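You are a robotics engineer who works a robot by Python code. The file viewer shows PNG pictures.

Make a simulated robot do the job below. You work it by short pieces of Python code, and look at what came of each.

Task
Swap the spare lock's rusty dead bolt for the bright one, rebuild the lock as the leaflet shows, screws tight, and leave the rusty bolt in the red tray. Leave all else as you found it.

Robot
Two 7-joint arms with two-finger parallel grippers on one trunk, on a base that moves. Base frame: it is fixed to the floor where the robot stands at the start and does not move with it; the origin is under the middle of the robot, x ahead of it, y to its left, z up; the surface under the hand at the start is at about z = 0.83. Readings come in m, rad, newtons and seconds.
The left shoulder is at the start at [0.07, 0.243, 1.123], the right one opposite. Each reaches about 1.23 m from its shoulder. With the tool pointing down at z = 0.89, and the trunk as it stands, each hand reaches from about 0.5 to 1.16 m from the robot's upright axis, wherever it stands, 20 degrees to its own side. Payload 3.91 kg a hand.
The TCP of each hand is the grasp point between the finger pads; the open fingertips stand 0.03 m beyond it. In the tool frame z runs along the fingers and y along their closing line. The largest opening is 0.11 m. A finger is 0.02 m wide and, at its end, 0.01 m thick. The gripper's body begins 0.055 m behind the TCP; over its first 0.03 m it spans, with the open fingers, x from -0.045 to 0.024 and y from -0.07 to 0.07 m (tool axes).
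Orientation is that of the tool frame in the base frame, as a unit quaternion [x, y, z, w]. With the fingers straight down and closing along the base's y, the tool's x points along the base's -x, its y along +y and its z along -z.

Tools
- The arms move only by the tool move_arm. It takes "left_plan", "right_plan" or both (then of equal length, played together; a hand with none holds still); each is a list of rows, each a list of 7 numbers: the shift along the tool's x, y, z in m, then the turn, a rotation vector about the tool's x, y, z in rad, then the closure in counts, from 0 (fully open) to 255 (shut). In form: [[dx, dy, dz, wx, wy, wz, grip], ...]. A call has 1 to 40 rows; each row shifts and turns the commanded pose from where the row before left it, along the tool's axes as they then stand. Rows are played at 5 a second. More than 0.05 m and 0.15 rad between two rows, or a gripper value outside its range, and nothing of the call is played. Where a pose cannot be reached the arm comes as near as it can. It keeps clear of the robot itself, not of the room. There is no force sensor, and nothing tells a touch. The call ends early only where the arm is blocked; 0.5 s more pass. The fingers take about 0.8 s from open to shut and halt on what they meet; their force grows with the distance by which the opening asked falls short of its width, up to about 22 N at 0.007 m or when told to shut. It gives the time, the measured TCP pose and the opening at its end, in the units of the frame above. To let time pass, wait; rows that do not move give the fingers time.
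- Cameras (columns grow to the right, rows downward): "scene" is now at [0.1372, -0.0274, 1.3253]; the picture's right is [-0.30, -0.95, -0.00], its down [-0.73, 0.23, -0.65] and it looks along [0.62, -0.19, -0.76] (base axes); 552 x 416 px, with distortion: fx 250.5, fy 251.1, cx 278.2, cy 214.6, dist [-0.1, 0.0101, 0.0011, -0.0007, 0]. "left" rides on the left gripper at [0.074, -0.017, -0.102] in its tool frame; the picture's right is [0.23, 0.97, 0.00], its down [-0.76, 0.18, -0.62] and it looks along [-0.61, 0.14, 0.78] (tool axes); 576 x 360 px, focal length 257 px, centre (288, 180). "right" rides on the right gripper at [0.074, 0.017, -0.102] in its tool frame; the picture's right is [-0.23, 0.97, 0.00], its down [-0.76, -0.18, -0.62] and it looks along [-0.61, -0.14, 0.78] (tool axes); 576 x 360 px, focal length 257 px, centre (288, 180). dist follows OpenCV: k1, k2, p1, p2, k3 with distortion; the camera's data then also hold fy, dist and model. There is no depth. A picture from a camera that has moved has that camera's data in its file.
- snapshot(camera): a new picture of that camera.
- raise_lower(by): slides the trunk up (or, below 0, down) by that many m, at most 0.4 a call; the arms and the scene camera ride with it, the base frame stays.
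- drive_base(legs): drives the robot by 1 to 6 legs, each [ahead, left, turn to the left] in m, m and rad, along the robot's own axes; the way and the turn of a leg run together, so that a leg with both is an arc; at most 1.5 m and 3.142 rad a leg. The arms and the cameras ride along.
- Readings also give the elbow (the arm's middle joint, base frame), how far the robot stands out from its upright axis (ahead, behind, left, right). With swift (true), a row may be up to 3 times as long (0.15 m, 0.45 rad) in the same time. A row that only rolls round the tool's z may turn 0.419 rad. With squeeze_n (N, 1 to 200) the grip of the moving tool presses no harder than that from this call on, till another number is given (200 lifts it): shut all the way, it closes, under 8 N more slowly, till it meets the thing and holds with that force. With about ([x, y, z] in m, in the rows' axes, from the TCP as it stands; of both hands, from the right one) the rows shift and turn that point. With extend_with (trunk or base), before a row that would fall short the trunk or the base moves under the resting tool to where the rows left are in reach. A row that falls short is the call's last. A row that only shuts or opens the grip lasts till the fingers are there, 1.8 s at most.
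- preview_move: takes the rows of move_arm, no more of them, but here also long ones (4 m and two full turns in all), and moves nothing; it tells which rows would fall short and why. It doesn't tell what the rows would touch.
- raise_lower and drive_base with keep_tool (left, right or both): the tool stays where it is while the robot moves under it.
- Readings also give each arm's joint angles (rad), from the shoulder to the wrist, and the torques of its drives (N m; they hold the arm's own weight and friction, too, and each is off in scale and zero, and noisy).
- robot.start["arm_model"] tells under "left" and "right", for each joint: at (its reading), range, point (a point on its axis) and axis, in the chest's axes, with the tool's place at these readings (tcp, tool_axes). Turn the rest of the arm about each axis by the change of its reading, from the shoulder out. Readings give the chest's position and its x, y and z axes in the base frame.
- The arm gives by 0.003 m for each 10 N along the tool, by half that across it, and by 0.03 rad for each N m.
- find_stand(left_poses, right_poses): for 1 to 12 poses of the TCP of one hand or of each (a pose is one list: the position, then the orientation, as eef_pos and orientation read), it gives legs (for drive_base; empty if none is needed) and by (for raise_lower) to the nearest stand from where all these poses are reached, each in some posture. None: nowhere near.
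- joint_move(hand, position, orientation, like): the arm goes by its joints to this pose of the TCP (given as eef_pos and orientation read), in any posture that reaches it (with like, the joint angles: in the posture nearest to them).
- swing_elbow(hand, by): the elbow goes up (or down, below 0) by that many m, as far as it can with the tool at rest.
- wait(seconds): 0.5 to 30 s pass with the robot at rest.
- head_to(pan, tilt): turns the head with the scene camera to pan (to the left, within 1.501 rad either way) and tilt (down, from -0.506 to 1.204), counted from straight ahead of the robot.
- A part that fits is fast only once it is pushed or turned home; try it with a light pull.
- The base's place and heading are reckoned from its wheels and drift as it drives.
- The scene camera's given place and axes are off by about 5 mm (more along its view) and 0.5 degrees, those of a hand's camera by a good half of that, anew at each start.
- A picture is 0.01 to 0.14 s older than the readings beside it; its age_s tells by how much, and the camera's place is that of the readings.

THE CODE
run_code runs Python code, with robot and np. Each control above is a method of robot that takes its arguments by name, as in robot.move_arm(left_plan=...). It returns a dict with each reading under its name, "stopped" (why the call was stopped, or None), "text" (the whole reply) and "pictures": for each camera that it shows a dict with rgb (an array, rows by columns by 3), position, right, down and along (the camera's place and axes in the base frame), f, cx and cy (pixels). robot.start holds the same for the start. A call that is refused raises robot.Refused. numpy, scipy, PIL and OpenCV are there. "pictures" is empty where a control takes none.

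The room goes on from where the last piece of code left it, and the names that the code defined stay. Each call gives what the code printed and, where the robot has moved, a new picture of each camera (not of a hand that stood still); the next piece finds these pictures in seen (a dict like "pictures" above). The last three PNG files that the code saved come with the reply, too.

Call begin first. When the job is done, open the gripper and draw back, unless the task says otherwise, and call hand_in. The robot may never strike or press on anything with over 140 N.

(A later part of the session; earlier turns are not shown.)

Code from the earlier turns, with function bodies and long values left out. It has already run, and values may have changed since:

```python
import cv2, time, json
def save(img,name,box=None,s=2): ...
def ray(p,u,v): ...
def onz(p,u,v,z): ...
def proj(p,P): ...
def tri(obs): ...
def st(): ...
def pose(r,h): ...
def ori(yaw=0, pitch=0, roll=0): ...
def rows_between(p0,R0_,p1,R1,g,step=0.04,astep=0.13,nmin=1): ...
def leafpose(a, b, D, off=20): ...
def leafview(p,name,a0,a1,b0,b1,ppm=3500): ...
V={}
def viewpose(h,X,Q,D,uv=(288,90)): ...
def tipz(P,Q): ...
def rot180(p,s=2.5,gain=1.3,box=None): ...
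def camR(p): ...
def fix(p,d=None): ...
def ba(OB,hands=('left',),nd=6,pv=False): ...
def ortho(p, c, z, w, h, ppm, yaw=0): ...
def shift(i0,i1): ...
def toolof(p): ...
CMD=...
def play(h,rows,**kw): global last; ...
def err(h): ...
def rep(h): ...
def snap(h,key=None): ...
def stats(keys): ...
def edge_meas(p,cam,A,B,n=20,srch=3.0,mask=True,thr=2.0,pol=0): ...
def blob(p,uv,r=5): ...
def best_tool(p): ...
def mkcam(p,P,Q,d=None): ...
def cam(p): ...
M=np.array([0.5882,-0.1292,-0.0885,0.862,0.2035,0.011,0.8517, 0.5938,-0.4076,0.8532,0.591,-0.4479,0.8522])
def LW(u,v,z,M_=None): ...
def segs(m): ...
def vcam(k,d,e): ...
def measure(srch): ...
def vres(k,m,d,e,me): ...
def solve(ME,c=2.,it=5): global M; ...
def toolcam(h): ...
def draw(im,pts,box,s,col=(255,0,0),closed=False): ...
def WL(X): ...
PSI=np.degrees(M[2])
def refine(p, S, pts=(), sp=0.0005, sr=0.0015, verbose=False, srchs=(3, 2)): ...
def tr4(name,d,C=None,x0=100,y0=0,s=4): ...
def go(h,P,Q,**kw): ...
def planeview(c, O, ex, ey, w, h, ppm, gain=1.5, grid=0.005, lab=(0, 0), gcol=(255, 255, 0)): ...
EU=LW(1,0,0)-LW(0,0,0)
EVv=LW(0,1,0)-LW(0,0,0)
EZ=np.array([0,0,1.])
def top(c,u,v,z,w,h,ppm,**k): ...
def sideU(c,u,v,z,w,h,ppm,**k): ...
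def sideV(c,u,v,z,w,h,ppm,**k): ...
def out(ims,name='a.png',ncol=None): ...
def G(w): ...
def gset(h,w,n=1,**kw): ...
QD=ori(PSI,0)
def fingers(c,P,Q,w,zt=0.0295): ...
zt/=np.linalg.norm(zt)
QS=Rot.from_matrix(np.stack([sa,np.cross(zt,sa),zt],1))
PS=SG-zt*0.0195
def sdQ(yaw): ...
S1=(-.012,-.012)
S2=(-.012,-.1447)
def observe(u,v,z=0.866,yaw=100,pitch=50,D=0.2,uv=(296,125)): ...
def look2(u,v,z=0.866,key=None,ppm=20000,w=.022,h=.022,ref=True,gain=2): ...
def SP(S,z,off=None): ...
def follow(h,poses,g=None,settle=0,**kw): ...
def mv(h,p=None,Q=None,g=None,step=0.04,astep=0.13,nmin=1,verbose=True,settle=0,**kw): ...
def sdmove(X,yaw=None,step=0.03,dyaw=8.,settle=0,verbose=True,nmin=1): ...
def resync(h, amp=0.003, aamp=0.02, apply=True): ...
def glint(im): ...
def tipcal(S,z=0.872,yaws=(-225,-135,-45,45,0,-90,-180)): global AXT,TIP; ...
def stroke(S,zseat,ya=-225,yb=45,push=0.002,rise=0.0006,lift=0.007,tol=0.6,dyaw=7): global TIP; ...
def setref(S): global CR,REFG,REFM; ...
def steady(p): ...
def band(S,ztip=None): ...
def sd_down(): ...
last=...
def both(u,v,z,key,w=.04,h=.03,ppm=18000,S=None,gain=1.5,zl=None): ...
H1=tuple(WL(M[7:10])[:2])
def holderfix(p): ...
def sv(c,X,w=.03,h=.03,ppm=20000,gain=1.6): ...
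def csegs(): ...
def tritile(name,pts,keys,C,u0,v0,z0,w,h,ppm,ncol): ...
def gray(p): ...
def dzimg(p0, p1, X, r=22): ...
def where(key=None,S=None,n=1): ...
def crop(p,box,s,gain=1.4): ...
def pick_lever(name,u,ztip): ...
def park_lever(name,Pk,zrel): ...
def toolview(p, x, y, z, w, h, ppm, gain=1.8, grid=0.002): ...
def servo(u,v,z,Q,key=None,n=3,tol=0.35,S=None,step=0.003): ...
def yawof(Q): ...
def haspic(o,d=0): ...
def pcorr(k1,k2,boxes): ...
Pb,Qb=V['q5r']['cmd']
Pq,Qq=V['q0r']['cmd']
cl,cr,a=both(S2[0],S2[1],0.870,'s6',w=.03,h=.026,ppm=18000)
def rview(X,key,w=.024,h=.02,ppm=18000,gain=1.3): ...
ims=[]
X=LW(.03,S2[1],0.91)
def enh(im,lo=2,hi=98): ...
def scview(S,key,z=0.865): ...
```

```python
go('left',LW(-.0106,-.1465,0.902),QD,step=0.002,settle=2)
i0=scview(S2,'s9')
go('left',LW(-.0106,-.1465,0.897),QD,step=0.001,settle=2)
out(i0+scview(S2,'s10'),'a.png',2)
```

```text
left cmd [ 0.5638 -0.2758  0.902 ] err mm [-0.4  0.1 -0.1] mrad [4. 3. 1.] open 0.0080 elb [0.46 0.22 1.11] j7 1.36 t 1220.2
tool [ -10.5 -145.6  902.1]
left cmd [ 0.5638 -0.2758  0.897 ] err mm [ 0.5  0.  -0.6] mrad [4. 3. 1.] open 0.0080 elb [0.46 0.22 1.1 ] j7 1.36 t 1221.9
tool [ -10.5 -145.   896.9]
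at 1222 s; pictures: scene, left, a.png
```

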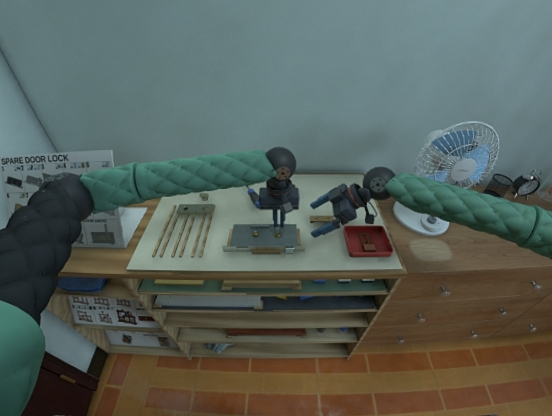

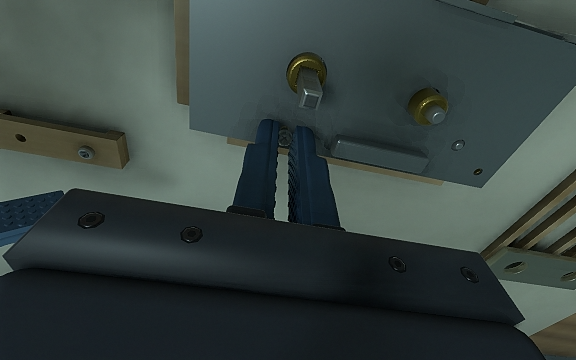

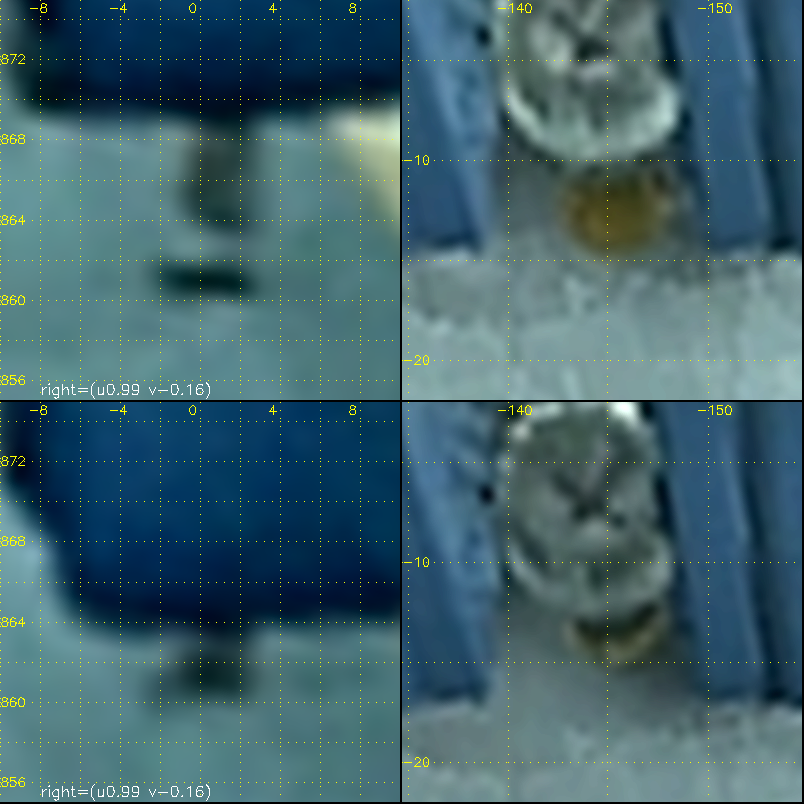

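```python
go('left',LW(-.0111,-.1466,0.8955),QD,step=0.0008,settle=2)
i0=scview(S2,'s11')
go('left',LW(-.0111,-.1466,0.8942),QD,step=0.0007,settle=2)
out(i0+scview(S2,'s12'),'a.png',2)
out([toolview(V[k],0.002,0,0.0268,.016,.02,18000,gain=2.4) for k in['s8l','s10l','s11l','s12l']],'b.png')
```

```text
left cmd [ 0.5633 -0.2759  0.8955] err mm [-1.2  0.4 -0.5] mrad [4. 1. 1.] open 0.0080 elb [0.46 0.22 1.1 ] j7 1.36 t 1223.0
tool [ -11.2 -144.9  895.3]
left cmd [ 0.5633 -0.2759  0.8942] err mm [-1.2  0.3  0.7] mrad [6. 1. 1.] open 0.0080 elb [0.46 0.22 1.1 ] j7 1.36 t 1223.9
tool [ -11.1 -145.   895.2]
at 1224 s; pictures: scene, a.png, b.png
```

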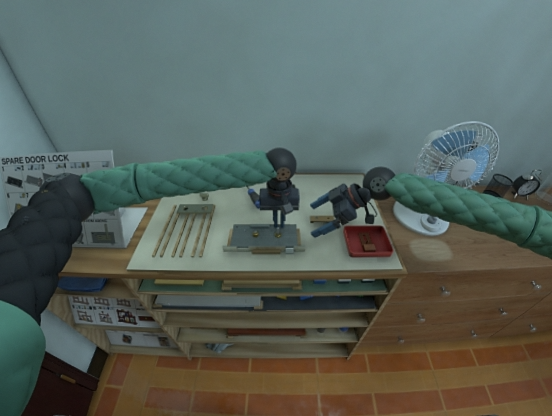

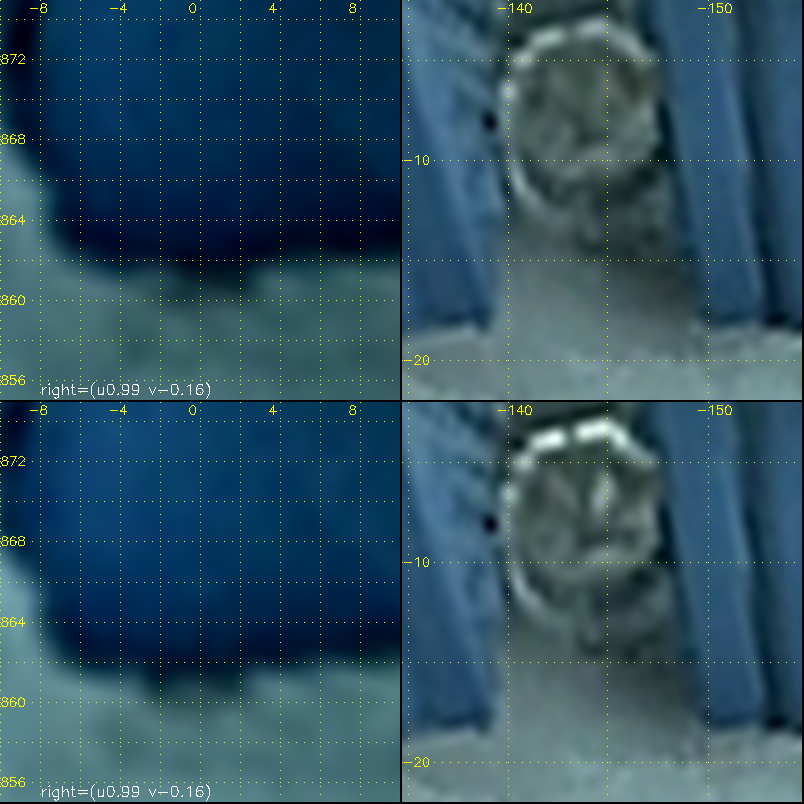

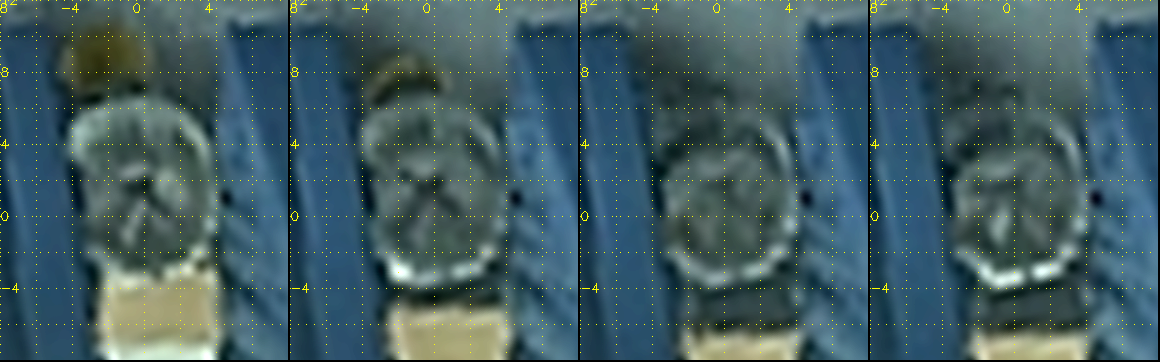

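```python
def fturn(t,ya,yb,dz,dy=7.5):
    P0,Q0=CMD['left'];t=np.array([t[0],t[1],0]);A=P0+Q0.apply(t);n=int(np.ceil(abs(yb-ya)/dy));ps=[]
    for i in range(1,n+1):
        Q=ori(PSI+ya+(yb-ya)*i/n,0);ps.append((A-Q.apply(t)+[0,0,dz*i/n],Q))
    follow('left',ps,None,2);rep('left');print(last['left_joint torques'])
fturn((.0012,.0004),0,-90,-0.0002);i0=scview(S2,'s13')
fturn((.0012,.0004),-90,-225,-0.0003);i1=scview(S2,'s14')
out(i0+i1,'a.png',2)
out([toolview(V[k],0.002,0,0.0268,.016,.02,18000,gain=2.4) for k in['s12l','s13l','s14l']],'b.png')
```

```text
left cmd [ 0.5617 -0.2765  0.894 ] err mm [ 0.5 -0.9  0.1] mrad [ 3. -0.  5.] open 0.0080 elb [0.47 0.22 1.14] j7 -0.18 t 1226.8
[41.57, -3.14, 23.28, 8.52, 0.42, 0.02, -0.71]
tool [ -11.5 -146.8  893.8]
left cmd [ 0.5617 -0.2741  0.8937] err mm [-0.8 -0.3 -1. ] mrad [ 2.  3. -3.] open 0.0080 elb [0.47 0.22 1.18] j7 -2.53 t 1230.9
[45.62, -0.77, 25.22, 4.08, 0.01, -0.07, -0.78]
tool [ -13.4 -144.4  893.7]
at 1231 s; pictures: scene, left, a.png, b.png
```

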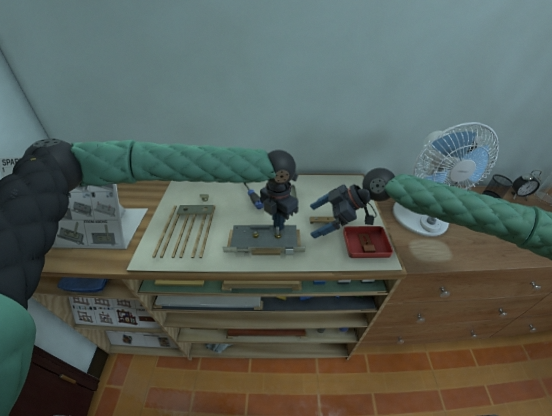

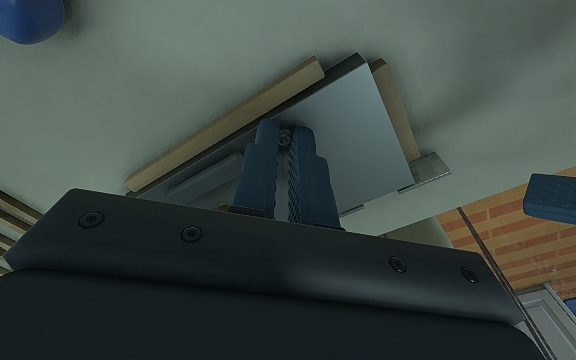

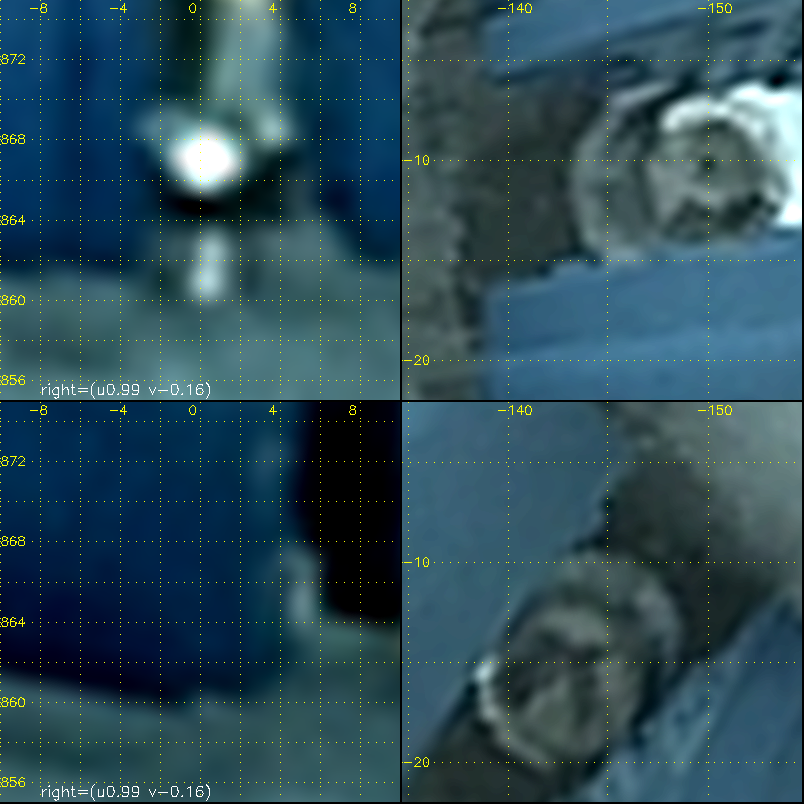

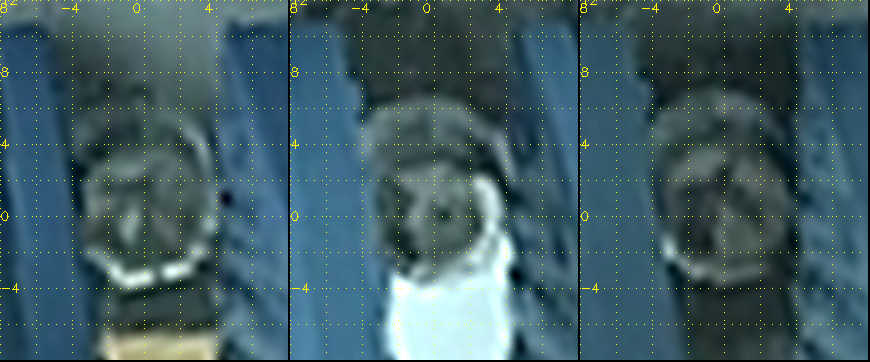

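```python
gset('left',0.014,3)
mv('left',CMD['left'][0]+[0,0,0.012],step=0.002)
mv('left',np.r_[CMD['left'][0][:2],0.945],step=0.01)
go('left',CMD['left'][0],ori(PSI-110,0));go('left',CMD['left'][0],QD,settle=1)
i0=scview(S2,'s15')
c=refine(V['q0r'],segs(M));X=LW(*S2,0.865);d=X-c['position'];d[2]=0;d/=np.linalg.norm(d);ex=np.cross(d,EZ)
c2=dict(c);c2['rgb']=np.clip((c['rgb'].astype(float)-25)*2.6,0,255).astype(np.uint8)
out(i0+[planeview(c2,X,ex,EZ,.02,.02,20000,lab=(0,.865,1),gain=1,grid=.002)],'a.png')
```

```text
left opening 0.0142 None
left cmd [ 0.5617 -0.2741  0.9057] err mm [ 0.7  0.6 -1. ] mrad [ 2.  3. -3.] open 0.0142 elb [0.47 0.22 1.19] j7 -2.53 t 1233.6
left cmd [ 0.5617 -0.2741  0.945 ] err mm [-0.2 -0.9 -0.6] mrad [ 2.  3. -3.] open 0.0142 elb [0.47 0.22 1.21] j7 -2.53 t 1234.7
left cmd [ 0.5617 -0.2741  0.945 ] err mm [-0.2 -0.5  0.1] mrad [-3.  5. -1.] open 0.0142 elb [0.47 0.22 1.19] j7 -0.53 t 1238.3
left cmd [ 0.5617 -0.2741  0.945 ] err mm [-0.4 -0.1 -1.7] mrad [4. 3. 3.] open 0.0142 elb [0.47 0.22 1.17] j7 1.39 t 1241.7
tool [ -13.  -143.7  944.4]
at 1242 s; pictures: scene, left, a.png
```

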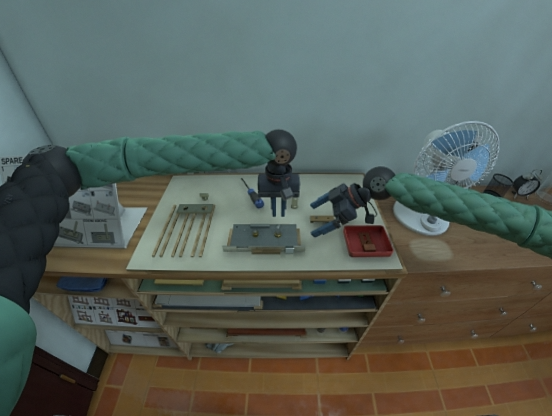

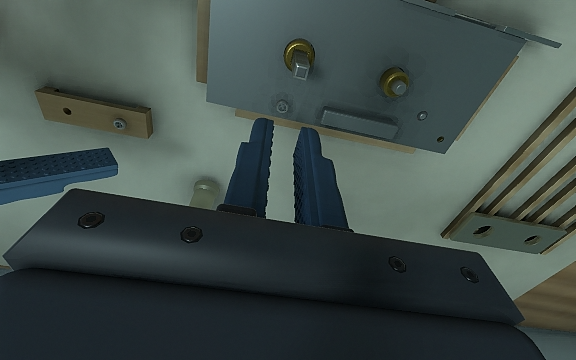

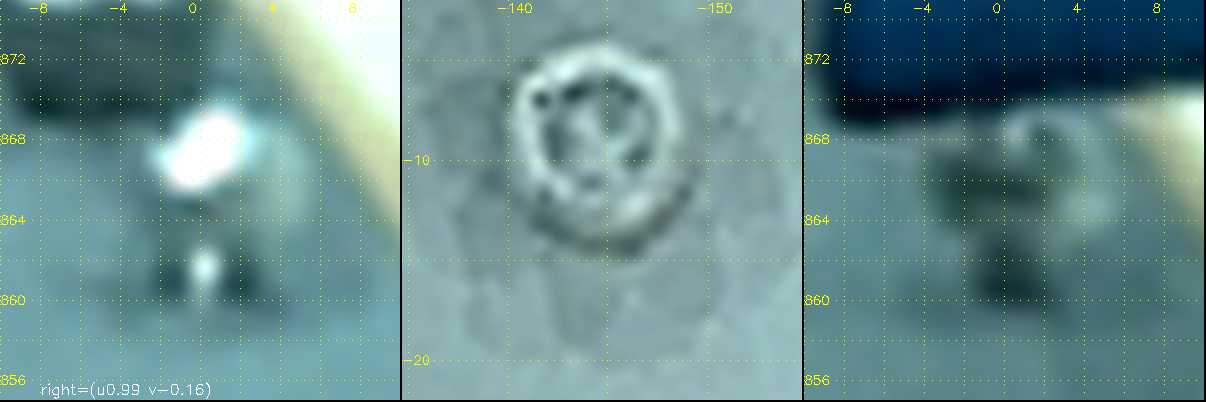

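```python
go('right',Pq+[0,-0.02,0.03],Qq,step=0.015)
go('right',Pb+[0,0,0.04],Qb)
go('right',Pb,Qb,step=0.015,settle=1)
go('left',LW(H1[0]+.001,H1[1]-.0007,0.945),QD,g=G(0.018),step=0.03)
go('left',LW(H1[0]+.001,H1[1]-.0007,0.892),QD,step=0.012,settle=2);snap('left','t1l');snap('right','t1r')
out([toolview(V['t1l'],0,0,0.0365,.03,.024,16000),crop(V['t1r'],(256,85,376,175),4,1.6)],'a.png',2)
```

```text
right cmd [ 0.5389 -0.4154  0.9518] err mm [-0.3  0.5  0.8] mrad [ 4. -6.  3.] open 0.1097 elb [ 0.16 -0.92  1.11] j7 -0.70 t 1242.7
right cmd [ 0.4878 -0.472   0.9552] err mm [-1.1 -0.9 -0.2] mrad [ 7. -1. -2.] open 0.1097 elb [ 0.09 -0.95  1.11] j7 0.85 t 1244.8
right cmd [ 0.4878 -0.472   0.9152] err mm [ 0.2  0.7 -0.5] mrad [ 5. -2. -1.] open 0.1097 elb [ 0.09 -0.95  1.09] j7 0.86 t 1246.0
left cmd [ 0.6008 -0.4043  0.945 ] err mm [-0.6 -0.7 -1.6] mrad [ 0.  4. -1.] open 0.0182 elb [0.5  0.09 1.16] j7 1.37 t 1247.4
left cmd [ 0.6008 -0.4043  0.892 ] err mm [-1.   0.3 -1.3] mrad [ 0.  4. -1.] open 0.0182 elb [0.5  0.09 1.13] j7 1.36 t 1248.9
at 1249 s; pictures: scene, right, left, a.png
```

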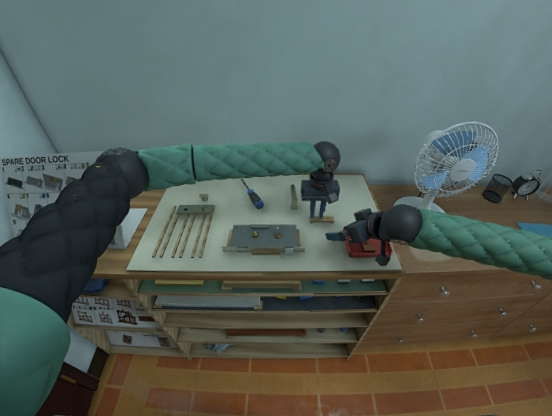

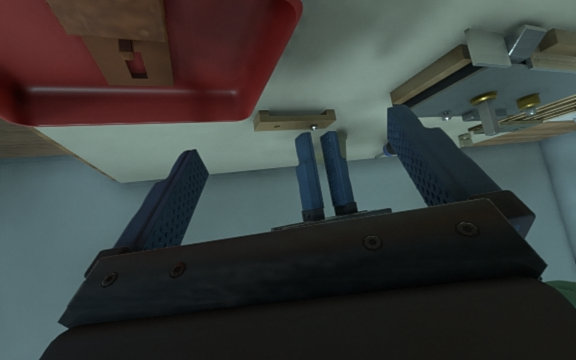

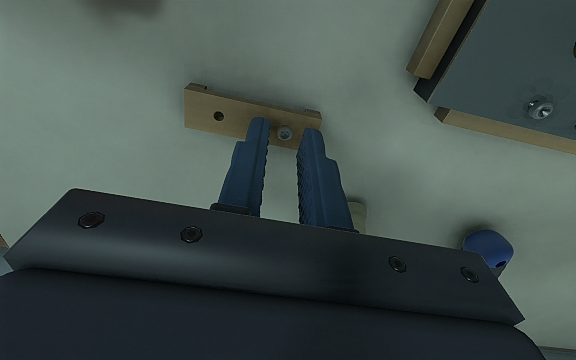

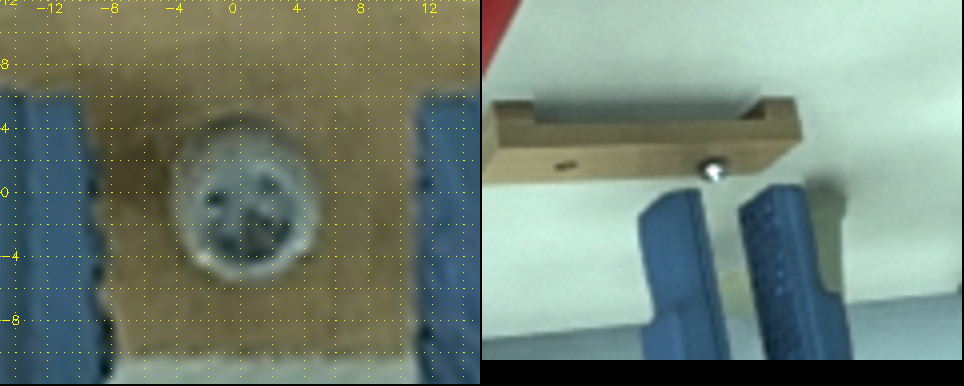

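```python
go('left',LW(H1[0]+.0015,H1[1]-.0005,0.8824),QD,step=0.002,settle=2);snap('left','t2l')
gset('left',None,4,squeeze_n=10);snap('left','t3l')
mv('left',CMD['left'][0]+[0,0,0.016],step=0.0015,settle=2);snap('left','t4l');snap('right','t4r')
out([toolview(V[k],0,0,0.0268,.024,.024,16000,gain=2.4) for k in['t2l','t3l','t4l']]+[crop(V['t4r'],(280,100,360,170),6,1.6)],'a.png',2)
```

```text
left cmd [ 0.6013 -0.4041  0.8824] err mm [ 0.8 -1.2 -1. ] mrad [ 0.  2. -1.] open 0.0182 elb [0.5  0.09 1.13] j7 1.35 t 1250.4
left opening 0.008 None
left cmd [ 0.6013 -0.4042  0.8984] err mm [-0.2 -0.9  0.2] mrad [ 2.  2. -1.] open 0.0080 elb [0.49 0.09 1.14] j7 1.36 t 1254.7
at 1255 s; pictures: scene, left, a.png
```

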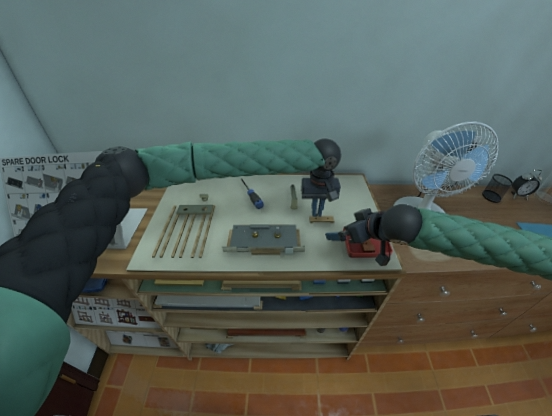

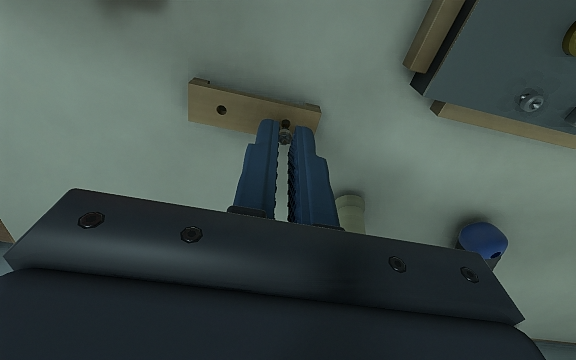

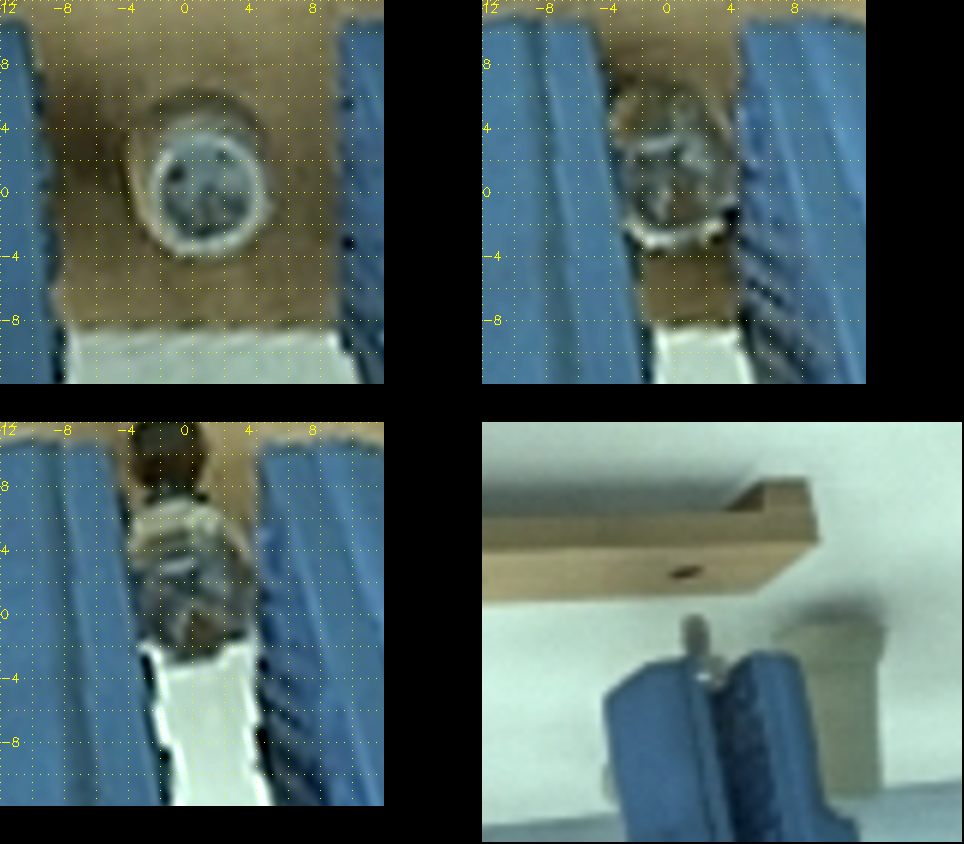

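```python
go('left',np.r_[CMD['left'][0][:2],0.945],QD,step=0.012)
X=LW(.03,S2[1],0.91)
go('left',X+[0,0,0.035],QD,step=0.025)
go('right',CMD['right'][0]+[0,0,0.04],CMD['right'][1])
go('right',Pq+[0,-0.02,0.03],Qq)
go('right',Pq,Qq,step=0.015,settle=1)
go('left',X,QD,step=0.01)
ims=[]
for y in(0,-90,-180):
    go('left',X,ori(PSI+y,0),settle=2)
    im,ex=rview(X-[0,0,0.034],'t5r%d'%y);ims.append(im)
go('left',X,ori(PSI-90,0));go('left',X,QD,settle=1);snap('left','t6l')
out(ims+[toolview(V['t6l'],0.002,0,0.0268,.016,.02,18000,gain=2.4)],'a.png')
```

```text
left cmd [ 0.6013 -0.4042  0.945 ] err mm [-0.1  1.   0.6] mrad [ 0.  2. -1.] open 0.0080 elb [0.5  0.09 1.16] j7 1.37 t 1255.9
left cmd [ 0.6044 -0.2778  0.945 ] err mm [-0.2  1.  -0. ] mrad [ 0.  4. -1.] open 0.0080 elb [0.48 0.21 1.17] j7 1.31 t 1257.6
right cmd [ 0.4879 -0.472   0.9552] err mm [-0.2  0.1  1.1] mrad [ 5. -2. -1.] open 0.1097 elb [ 0.09 -0.95  1.11] j7 0.84 t 1258.8
right cmd [ 0.5389 -0.4154  0.9518] err mm [-1.2 -0.2 -0.5] mrad [ 3. -3.  1.] open 0.1097 elb [ 0.17 -0.92  1.11] j7 -0.70 t 1261.5
right cmd [ 0.5388 -0.3953  0.9218] err mm [-1.2 -0.7  0.8] mrad [ 3. -3.  1.] open 0.1097 elb [ 0.18 -0.91  1.1 ] j7 -0.68 t 1263.0
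left cmd [ 0.6045 -0.2778  0.91  ] err mm [-0.1 -1.4 -0.8] mrad [ 0.  4. -1.] open 0.0080 elb [0.47 0.21 1.15] j7 1.30 t 1264.1
left cmd [ 0.6045 -0.2778  0.91  ] err mm [-0.1 -1.2 -0.6] mrad [ 0.  4. -1.] open 0.0080 elb [0.47 0.21 1.15] j7 1.30 t 1264.8
left cmd [ 0.6045 -0.2778  0.91  ] err mm [-2.5 -1.   0.2] mrad [ 6.  2. -2.] open 0.0080 elb [0.47 0.21 1.17] j7 -0.26 t 1267.9
left cmd [ 0.6045 -0.2778  0.91  ] err mm [-0.5  0.3 -1.9] mrad [ 4.  3. -2.] open 0.0080 elb [0.48 0.2  1.19] j7 -1.83 t 1271.0
left cmd [ 0.6045 -0.2778  0.91  ] err mm [-0.2 -0.1 -1.1] mrad [ 0.  8. -5.] open 0.0080 elb [0.47 0.21 1.17] j7 -0.27 t 1274.0
left cmd [ 0.6045 -0.2778  0.91  ] err mm [-0.1  0.3 -0.8] mrad [ 2.  8. -3.] open 0.0080 elb [0.47 0.21 1.14] j7 1.30 t 1277.0
at 1277 s; pictures: scene, right, left, a.png
```

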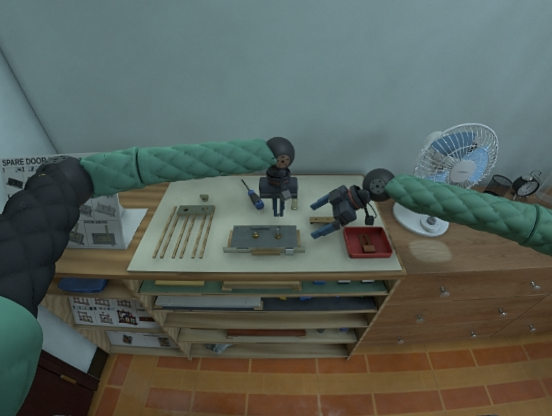

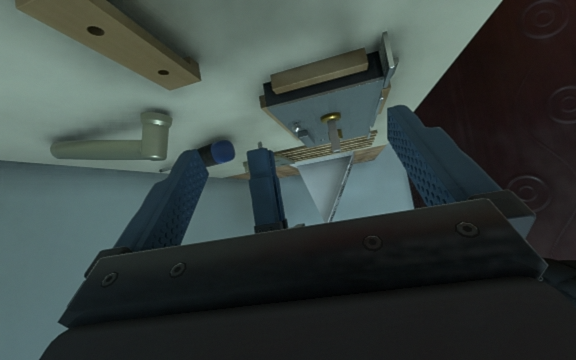

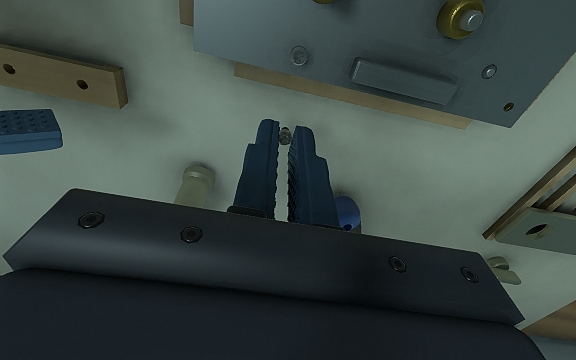

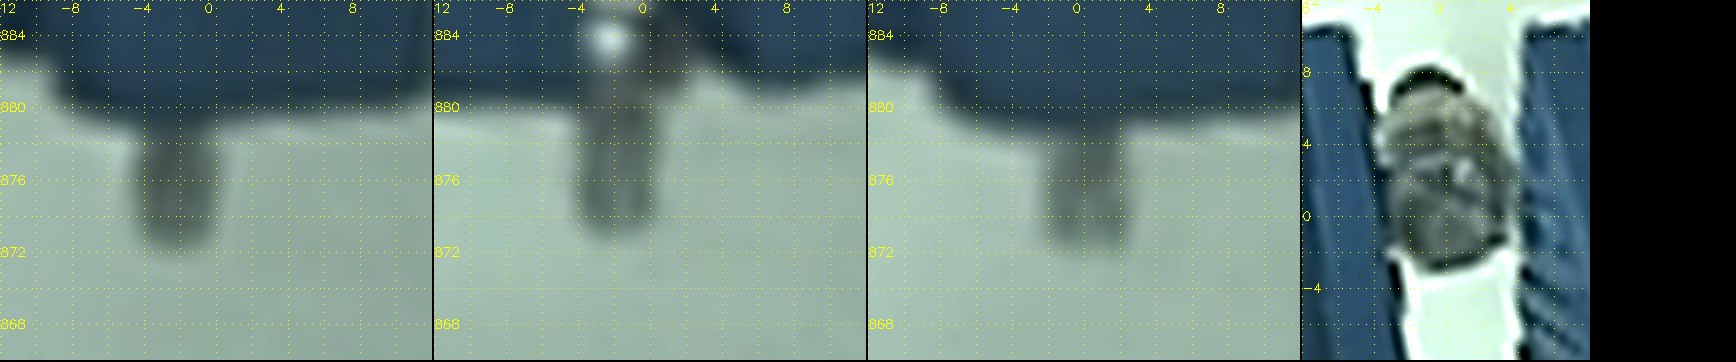

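```python
go('left',X+[0,0,0.03],QD,step=0.01)
go('left',LW(-.0107,-.0132,0.94),QD,step=0.025)
go('left',LW(-.0107,-.0132,0.91),QD,step=0.008,settle=1)
servo.off=np.array([0.0,-0.001,0])
c=servo(-.0107,-.0121,0.9035,QD,'t7l',n=2,tol=0.5,S=segs(M))
out([top(c,S1[0],S1[1],.861,.02,.02,20000,gain=2.4),toolview(V['t7l'],0.004,0,0.0268,.016,.02,20000,gain=2.4),toolview(V['s9l'],0.004,0,0.0268,.016,.02,20000,gain=2.4)],'a.png')
```

```text
left cmd [ 0.6044 -0.2778  0.94  ] err mm [-0.2  0.2  0.7] mrad [ 2.  6. -7.] open 0.0080 elb [0.47 0.21 1.16] j7 1.30 t 1278.0
left cmd [ 0.5759 -0.1431  0.94  ] err mm [ 0.2 -0.8 -1.6] mrad [ 2.  6. -7.] open 0.0080 elb [0.41 0.33 1.17] j7 1.23 t 1279.8
left cmd [ 0.5759 -0.1431  0.91  ] err mm [ 1.1 -0.4  0.4] mrad [ 0.  6. -5.] open 0.0080 elb [0.41 0.33 1.15] j7 1.23 t 1281.1
tool [-10.9 -12.1 903.9] cmd [-10.7 -13.1 903.5] read [-10.2 -12.6 904.4]
at 1282 s; pictures: scene, left, a.png
```

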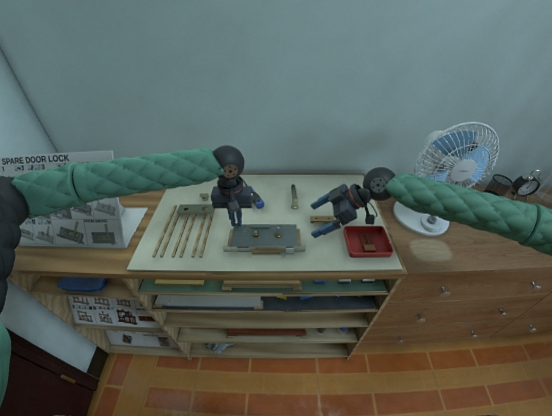

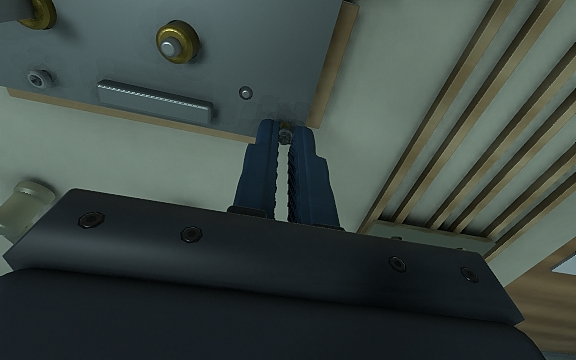

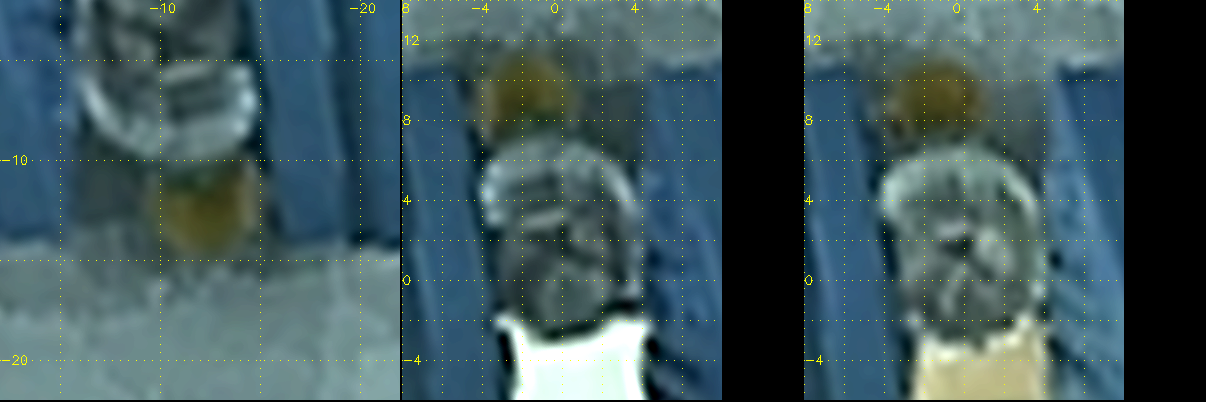

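```python
mv('left',LW(-.0106,-.0133,0.8975),QD,step=0.001,settle=2);c1_,w=where('t8l',segs(M))
mv('left',LW(-.0106,-.0133,0.8945),QD,step=0.0008,settle=2);c2_,w=where('t9l',segs(M));snap('right','t9r')
out([toolview(V[k],0.004,0,0.0268,.016,.02,20000,gain=2.4) for k in['t7l','t8l','t9l','s10l']],'a.png')
```

```text
left cmd [ 0.576  -0.1433  0.8975] err mm [-0.   0.2 -0.7] mrad [ 0.  8. -7.] open 0.0081 elb [0.41 0.33 1.14] j7 1.22 t 1284.1
tool [-10.7 -13.9 897.1] cmd [-10.6 -13.3 897.5] read [-10.6 -13.2 896.8]
left cmd [ 0.576  -0.1433  0.8945] err mm [ 0.6 -0.2  1.3] mrad [ 0.  8. -7.] open 0.0080 elb [0.41 0.33 1.14] j7 1.22 t 1285.4
tool [-10.5 -13.9 895.3] cmd [-10.6 -13.3 894.5] read [-10.  -13.5 895.8]
at 1285 s; pictures: scene, left, a.png
```

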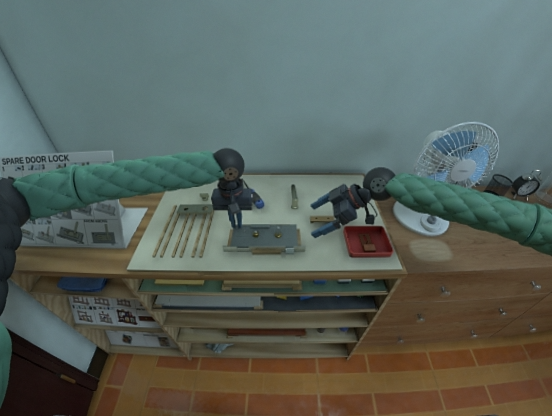

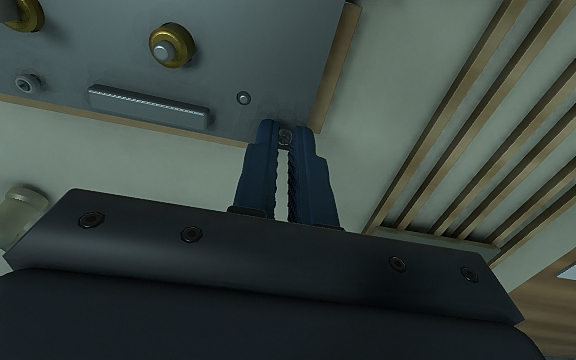

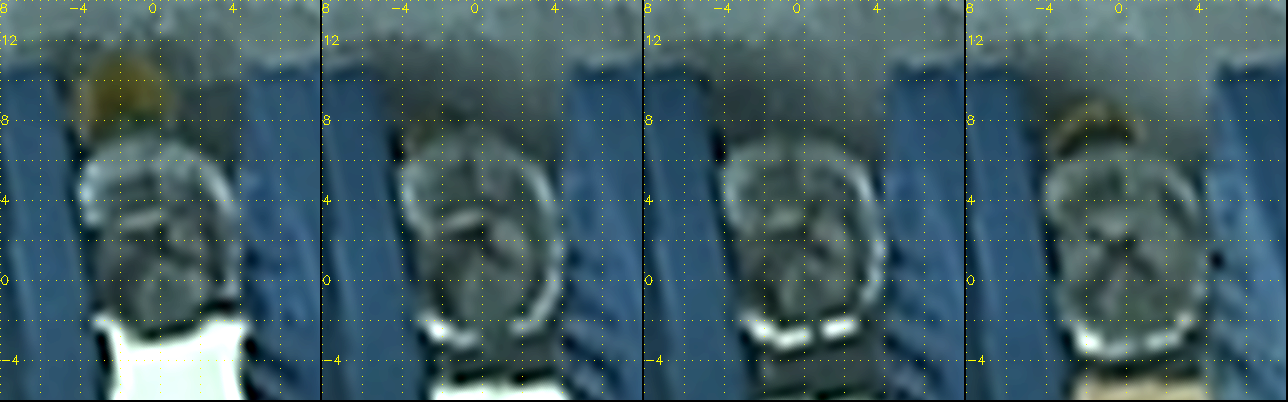

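```python
fturn((.0012,.0003),0,-90,-0.0002);where('t10l',segs(M))
fturn((.0012,.0003),-90,-225,-0.0003);where('t11l',segs(M))
gset('left',0.014,3)
mv('left',CMD['left'][0]+[0,0,0.012],step=0.002)
mv('left',np.r_[CMD['left'][0][:2],0.935],step=0.01)
go('left',CMD['left'][0],ori(PSI-110,0));go('left',CMD['left'][0],QD,settle=1)
gset('left',0.06,1,squeeze_n=200)
c,w=where('t12l',segs(M))
out([top(c,S1[0],S1[1],.869,.02,.02,20000,gain=2.4),top(c,S2[0],S2[1],.869,.02,.02,20000,gain=2.4)],'a.png')
```

```text
left cmd [ 0.5745 -0.144   0.8943] err mm [1.2 0.8 1. ] mrad [ 4.  4. -3.] open 0.0076 elb [0.41 0.33 1.16] j7 -0.33 t 1288.3
[42.2, -0.23, 24.16, 4.98, 0.01, 0.24, -1.02]
tool [-11.5 -12.8 895.6] cmd [-12.1 -14.2 894.3] read [-10.9 -13.3 895.3]
left cmd [ 0.5744 -0.1417  0.894 ] err mm [-0.9 -0.5  1.2] mrad [ 3.  1. -6.] open 0.0076 elb [0.42 0.33 1.19] j7 -2.68 t 1292.4
[39.87, -0.24, 23.13, 4.44, 0.17, -0.11, -1.24]
tool [-12.6 -11.9 894.9] cmd [-12.4 -12.  894. ] read [-13.2 -12.5 895.2]
left opening 0.0136 None
left cmd [ 0.5744 -0.1417  0.906 ] err mm [-0.1 -0.1  0.4] mrad [ 3.  2. -6.] open 0.0136 elb [0.42 0.33 1.2 ] j7 -2.68 t 1295.0
left cmd [ 0.5744 -0.1417  0.935 ] err mm [ 1.  -0.7 -0.6] mrad [ 3.  1. -6.] open 0.0136 elb [0.42 0.33 1.21] j7 -2.68 t 1296.0
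left cmd [ 0.5744 -0.1417  0.935 ] err mm [ 1.  -0.1 -0.7] mrad [ 2.  4. -6.] open 0.0136 elb [0.42 0.33 1.2 ] j7 -0.68 t 1299.7
left cmd [ 0.5744 -0.1417  0.935 ] err mm [ 0.6  0.3 -0.4] mrad [  4.   5. -11.] open 0.0136 elb [0.41 0.34 1.18] j7 1.23 t 1303.3
left opening 0.0599 None
tool [-12.7 -10.9 935. ] cmd [-12.4 -12.  935. ] read [-12.4 -11.7 935.3]
at 1304 s; pictures: scene, left, a.png
```

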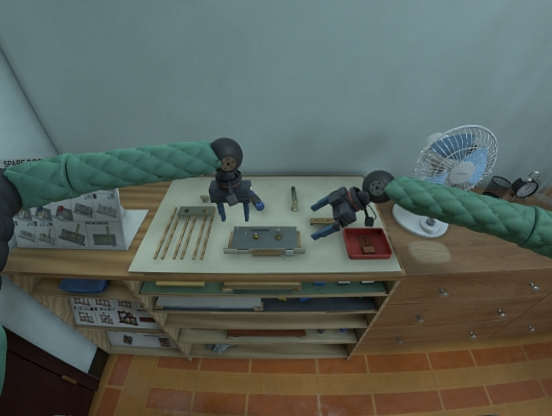

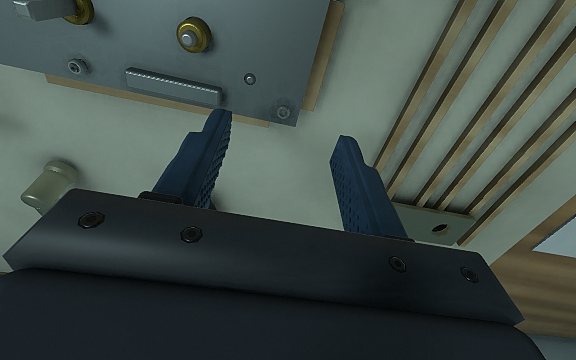

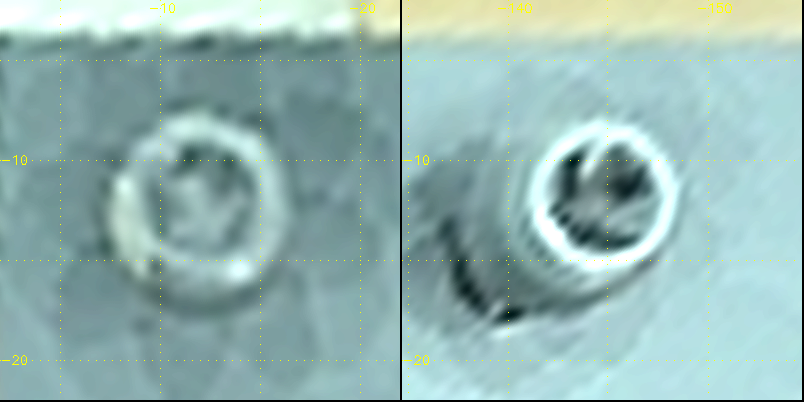

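```python
go('left',LW(-.02,.0,1.0),QD)
go('left',LW(-.04,.14,1.12),QD)
go('right',Pq+[0,-0.01,0.05],Qq,step=0.015)
go('right',LW(-.02,-.24,1.0),ori(PSI+100,20),g=G(0.05))
go('right',LW(.1,-.13,1.0),ori(160,0))
go('right',PS-zt*0.09,QS)
resync('right')
go('right',PS-zt*0.04,QS,step=0.012,settle=2);snap('right','w0')
print(last['right_joint angles'])
out([crop(V[k],(170,0,420,220),2,1.6) for k in['sd3','sd10','w0']],'a.png')
```

```text
left cmd [ 0.5678 -0.1291  1.    ] err mm [ 0.4 -0.1 -1.4] mrad [-2.  8. -9.] open 0.0599 elb [0.4  0.35 1.2 ] j7 1.23 t 1305.4
left cmd [0.5607 0.0122 1.12  ] err mm [ 1.1  0.8 -0.5] mrad [ 2.  4. -7.] open 0.0599 elb [0.31 0.45 1.25] j7 1.04 t 1307.6
right cmd [ 0.5389 -0.4053  0.9718] err mm [-1.   1.1  0.8] mrad [ 3. -3.  1.] open 0.1097 elb [ 0.17 -0.92  1.12] j7 -0.66 t 1309.4
right cmd [ 0.546  -0.3681  1.    ] err mm [-0.6  0.7  1.2] mrad [ 1.  3. -2.] open 0.0499 elb [ 0.27 -0.86  1.18] j7 -0.59 t 1311.0
right cmd [ 0.6754 -0.2696  1.    ] err mm [-0.9  0.5  2.1] mrad [-0. -2. -1.] open 0.0499 elb [ 0.4  -0.7   1.22] j7 -1.70 t 1313.5
right cmd [ 0.7599 -0.19    0.9614] err mm [-1.1  1.5  1.2] mrad [-4. -2. -1.] open 0.0499 elb [ 0.44 -0.57  1.2 ] j7 -2.52 t 1315.3
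right resync [-1.6 -0.4 -0.1 -1.7 -0.1  2.9] sd [0.5 0.8 0.9 3.6 2.6 2.5]
right cmd [ 0.7564 -0.1913  0.9115] err mm [-0.6  0.2  0.3] mrad [-3.  3.  2.] open 0.0499 elb [ 0.45 -0.57  1.17] j7 -2.53 t 1323.1
[1.485, 0.201, -1.651, 1.253, 1.555, -1.51, -2.534]
at 1323 s; pictures: scene, right, left, a.png
```

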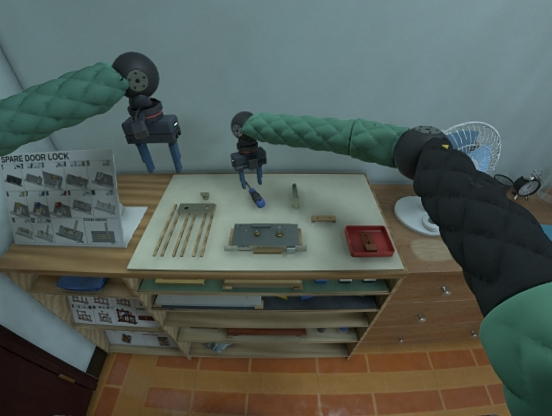

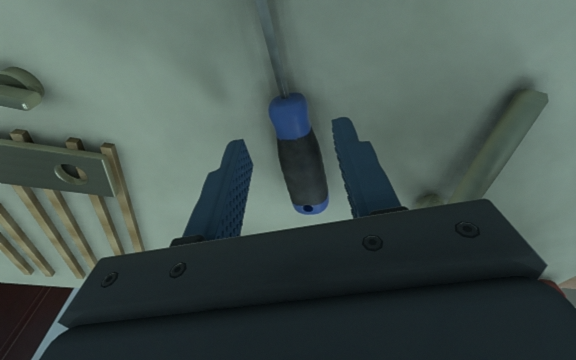

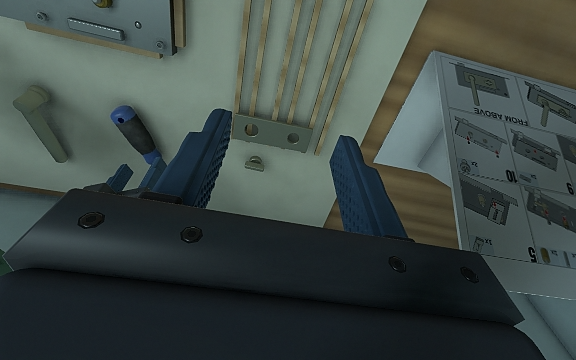

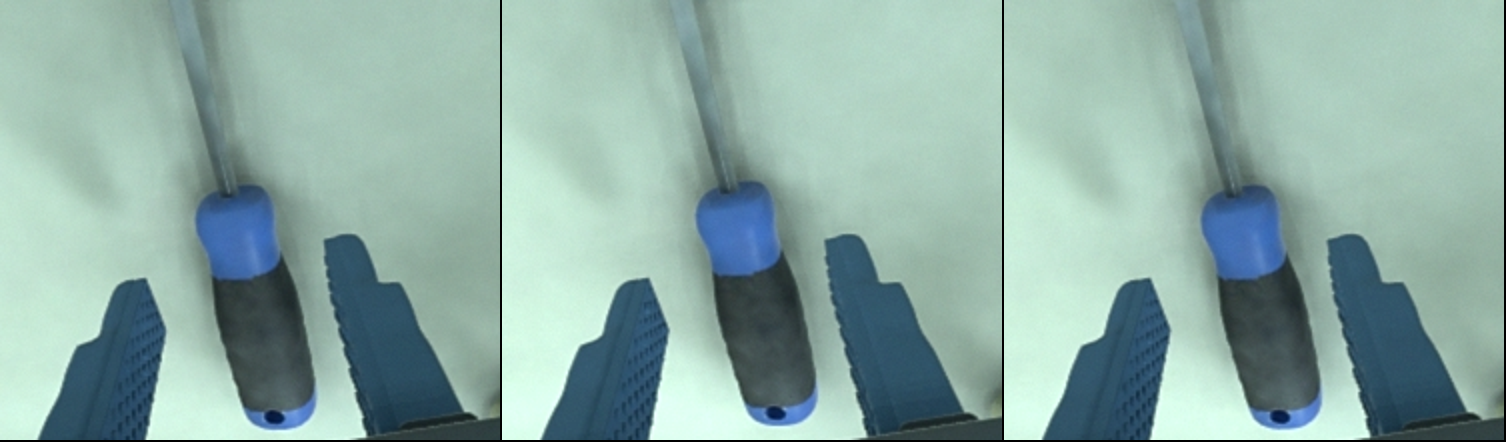

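```python
go('right',PS,QS,step=0.008,settle=2);snap('right','w1')
gset('right',None,4);snap('right','w2');print(V['sd5']['open'])
go('right',PS-zt*0.02,QS,step=0.004,settle=1);snap('right','w3')
go('right',V['sd7']['cmd'][0],QS,step=0.02,settle=1);snap('right','w4')
out([crop(V[k],(170,0,420,220),1.6,1.6) for k in['sd4','sd5','sd7','w1','w2','w4']],'a.png',3)
```

```text
right cmd [ 0.7535 -0.1923  0.8716] err mm [-0.8  1.3 -0.7] mrad [-3.  3.  2.] open 0.0499 elb [ 0.44 -0.57  1.15] j7 -2.54 t 1324.7
right opening 0.0265 None
0.0265
right cmd [ 0.755  -0.1918  0.8916] err mm [1.1 0.5 0.9] mrad [-3.  5. -4.] open 0.0265 elb [ 0.44 -0.57  1.16] j7 -2.53 t 1327.7
right cmd [ 0.7535 -0.1923  1.0017] err mm [ 1.1  1.5 -1.5] mrad [-3.  5. -4.] open 0.0265 elb [ 0.45 -0.58  1.22] j7 -2.51 t 1329.5
at 1330 s; pictures: scene, right, a.png
```

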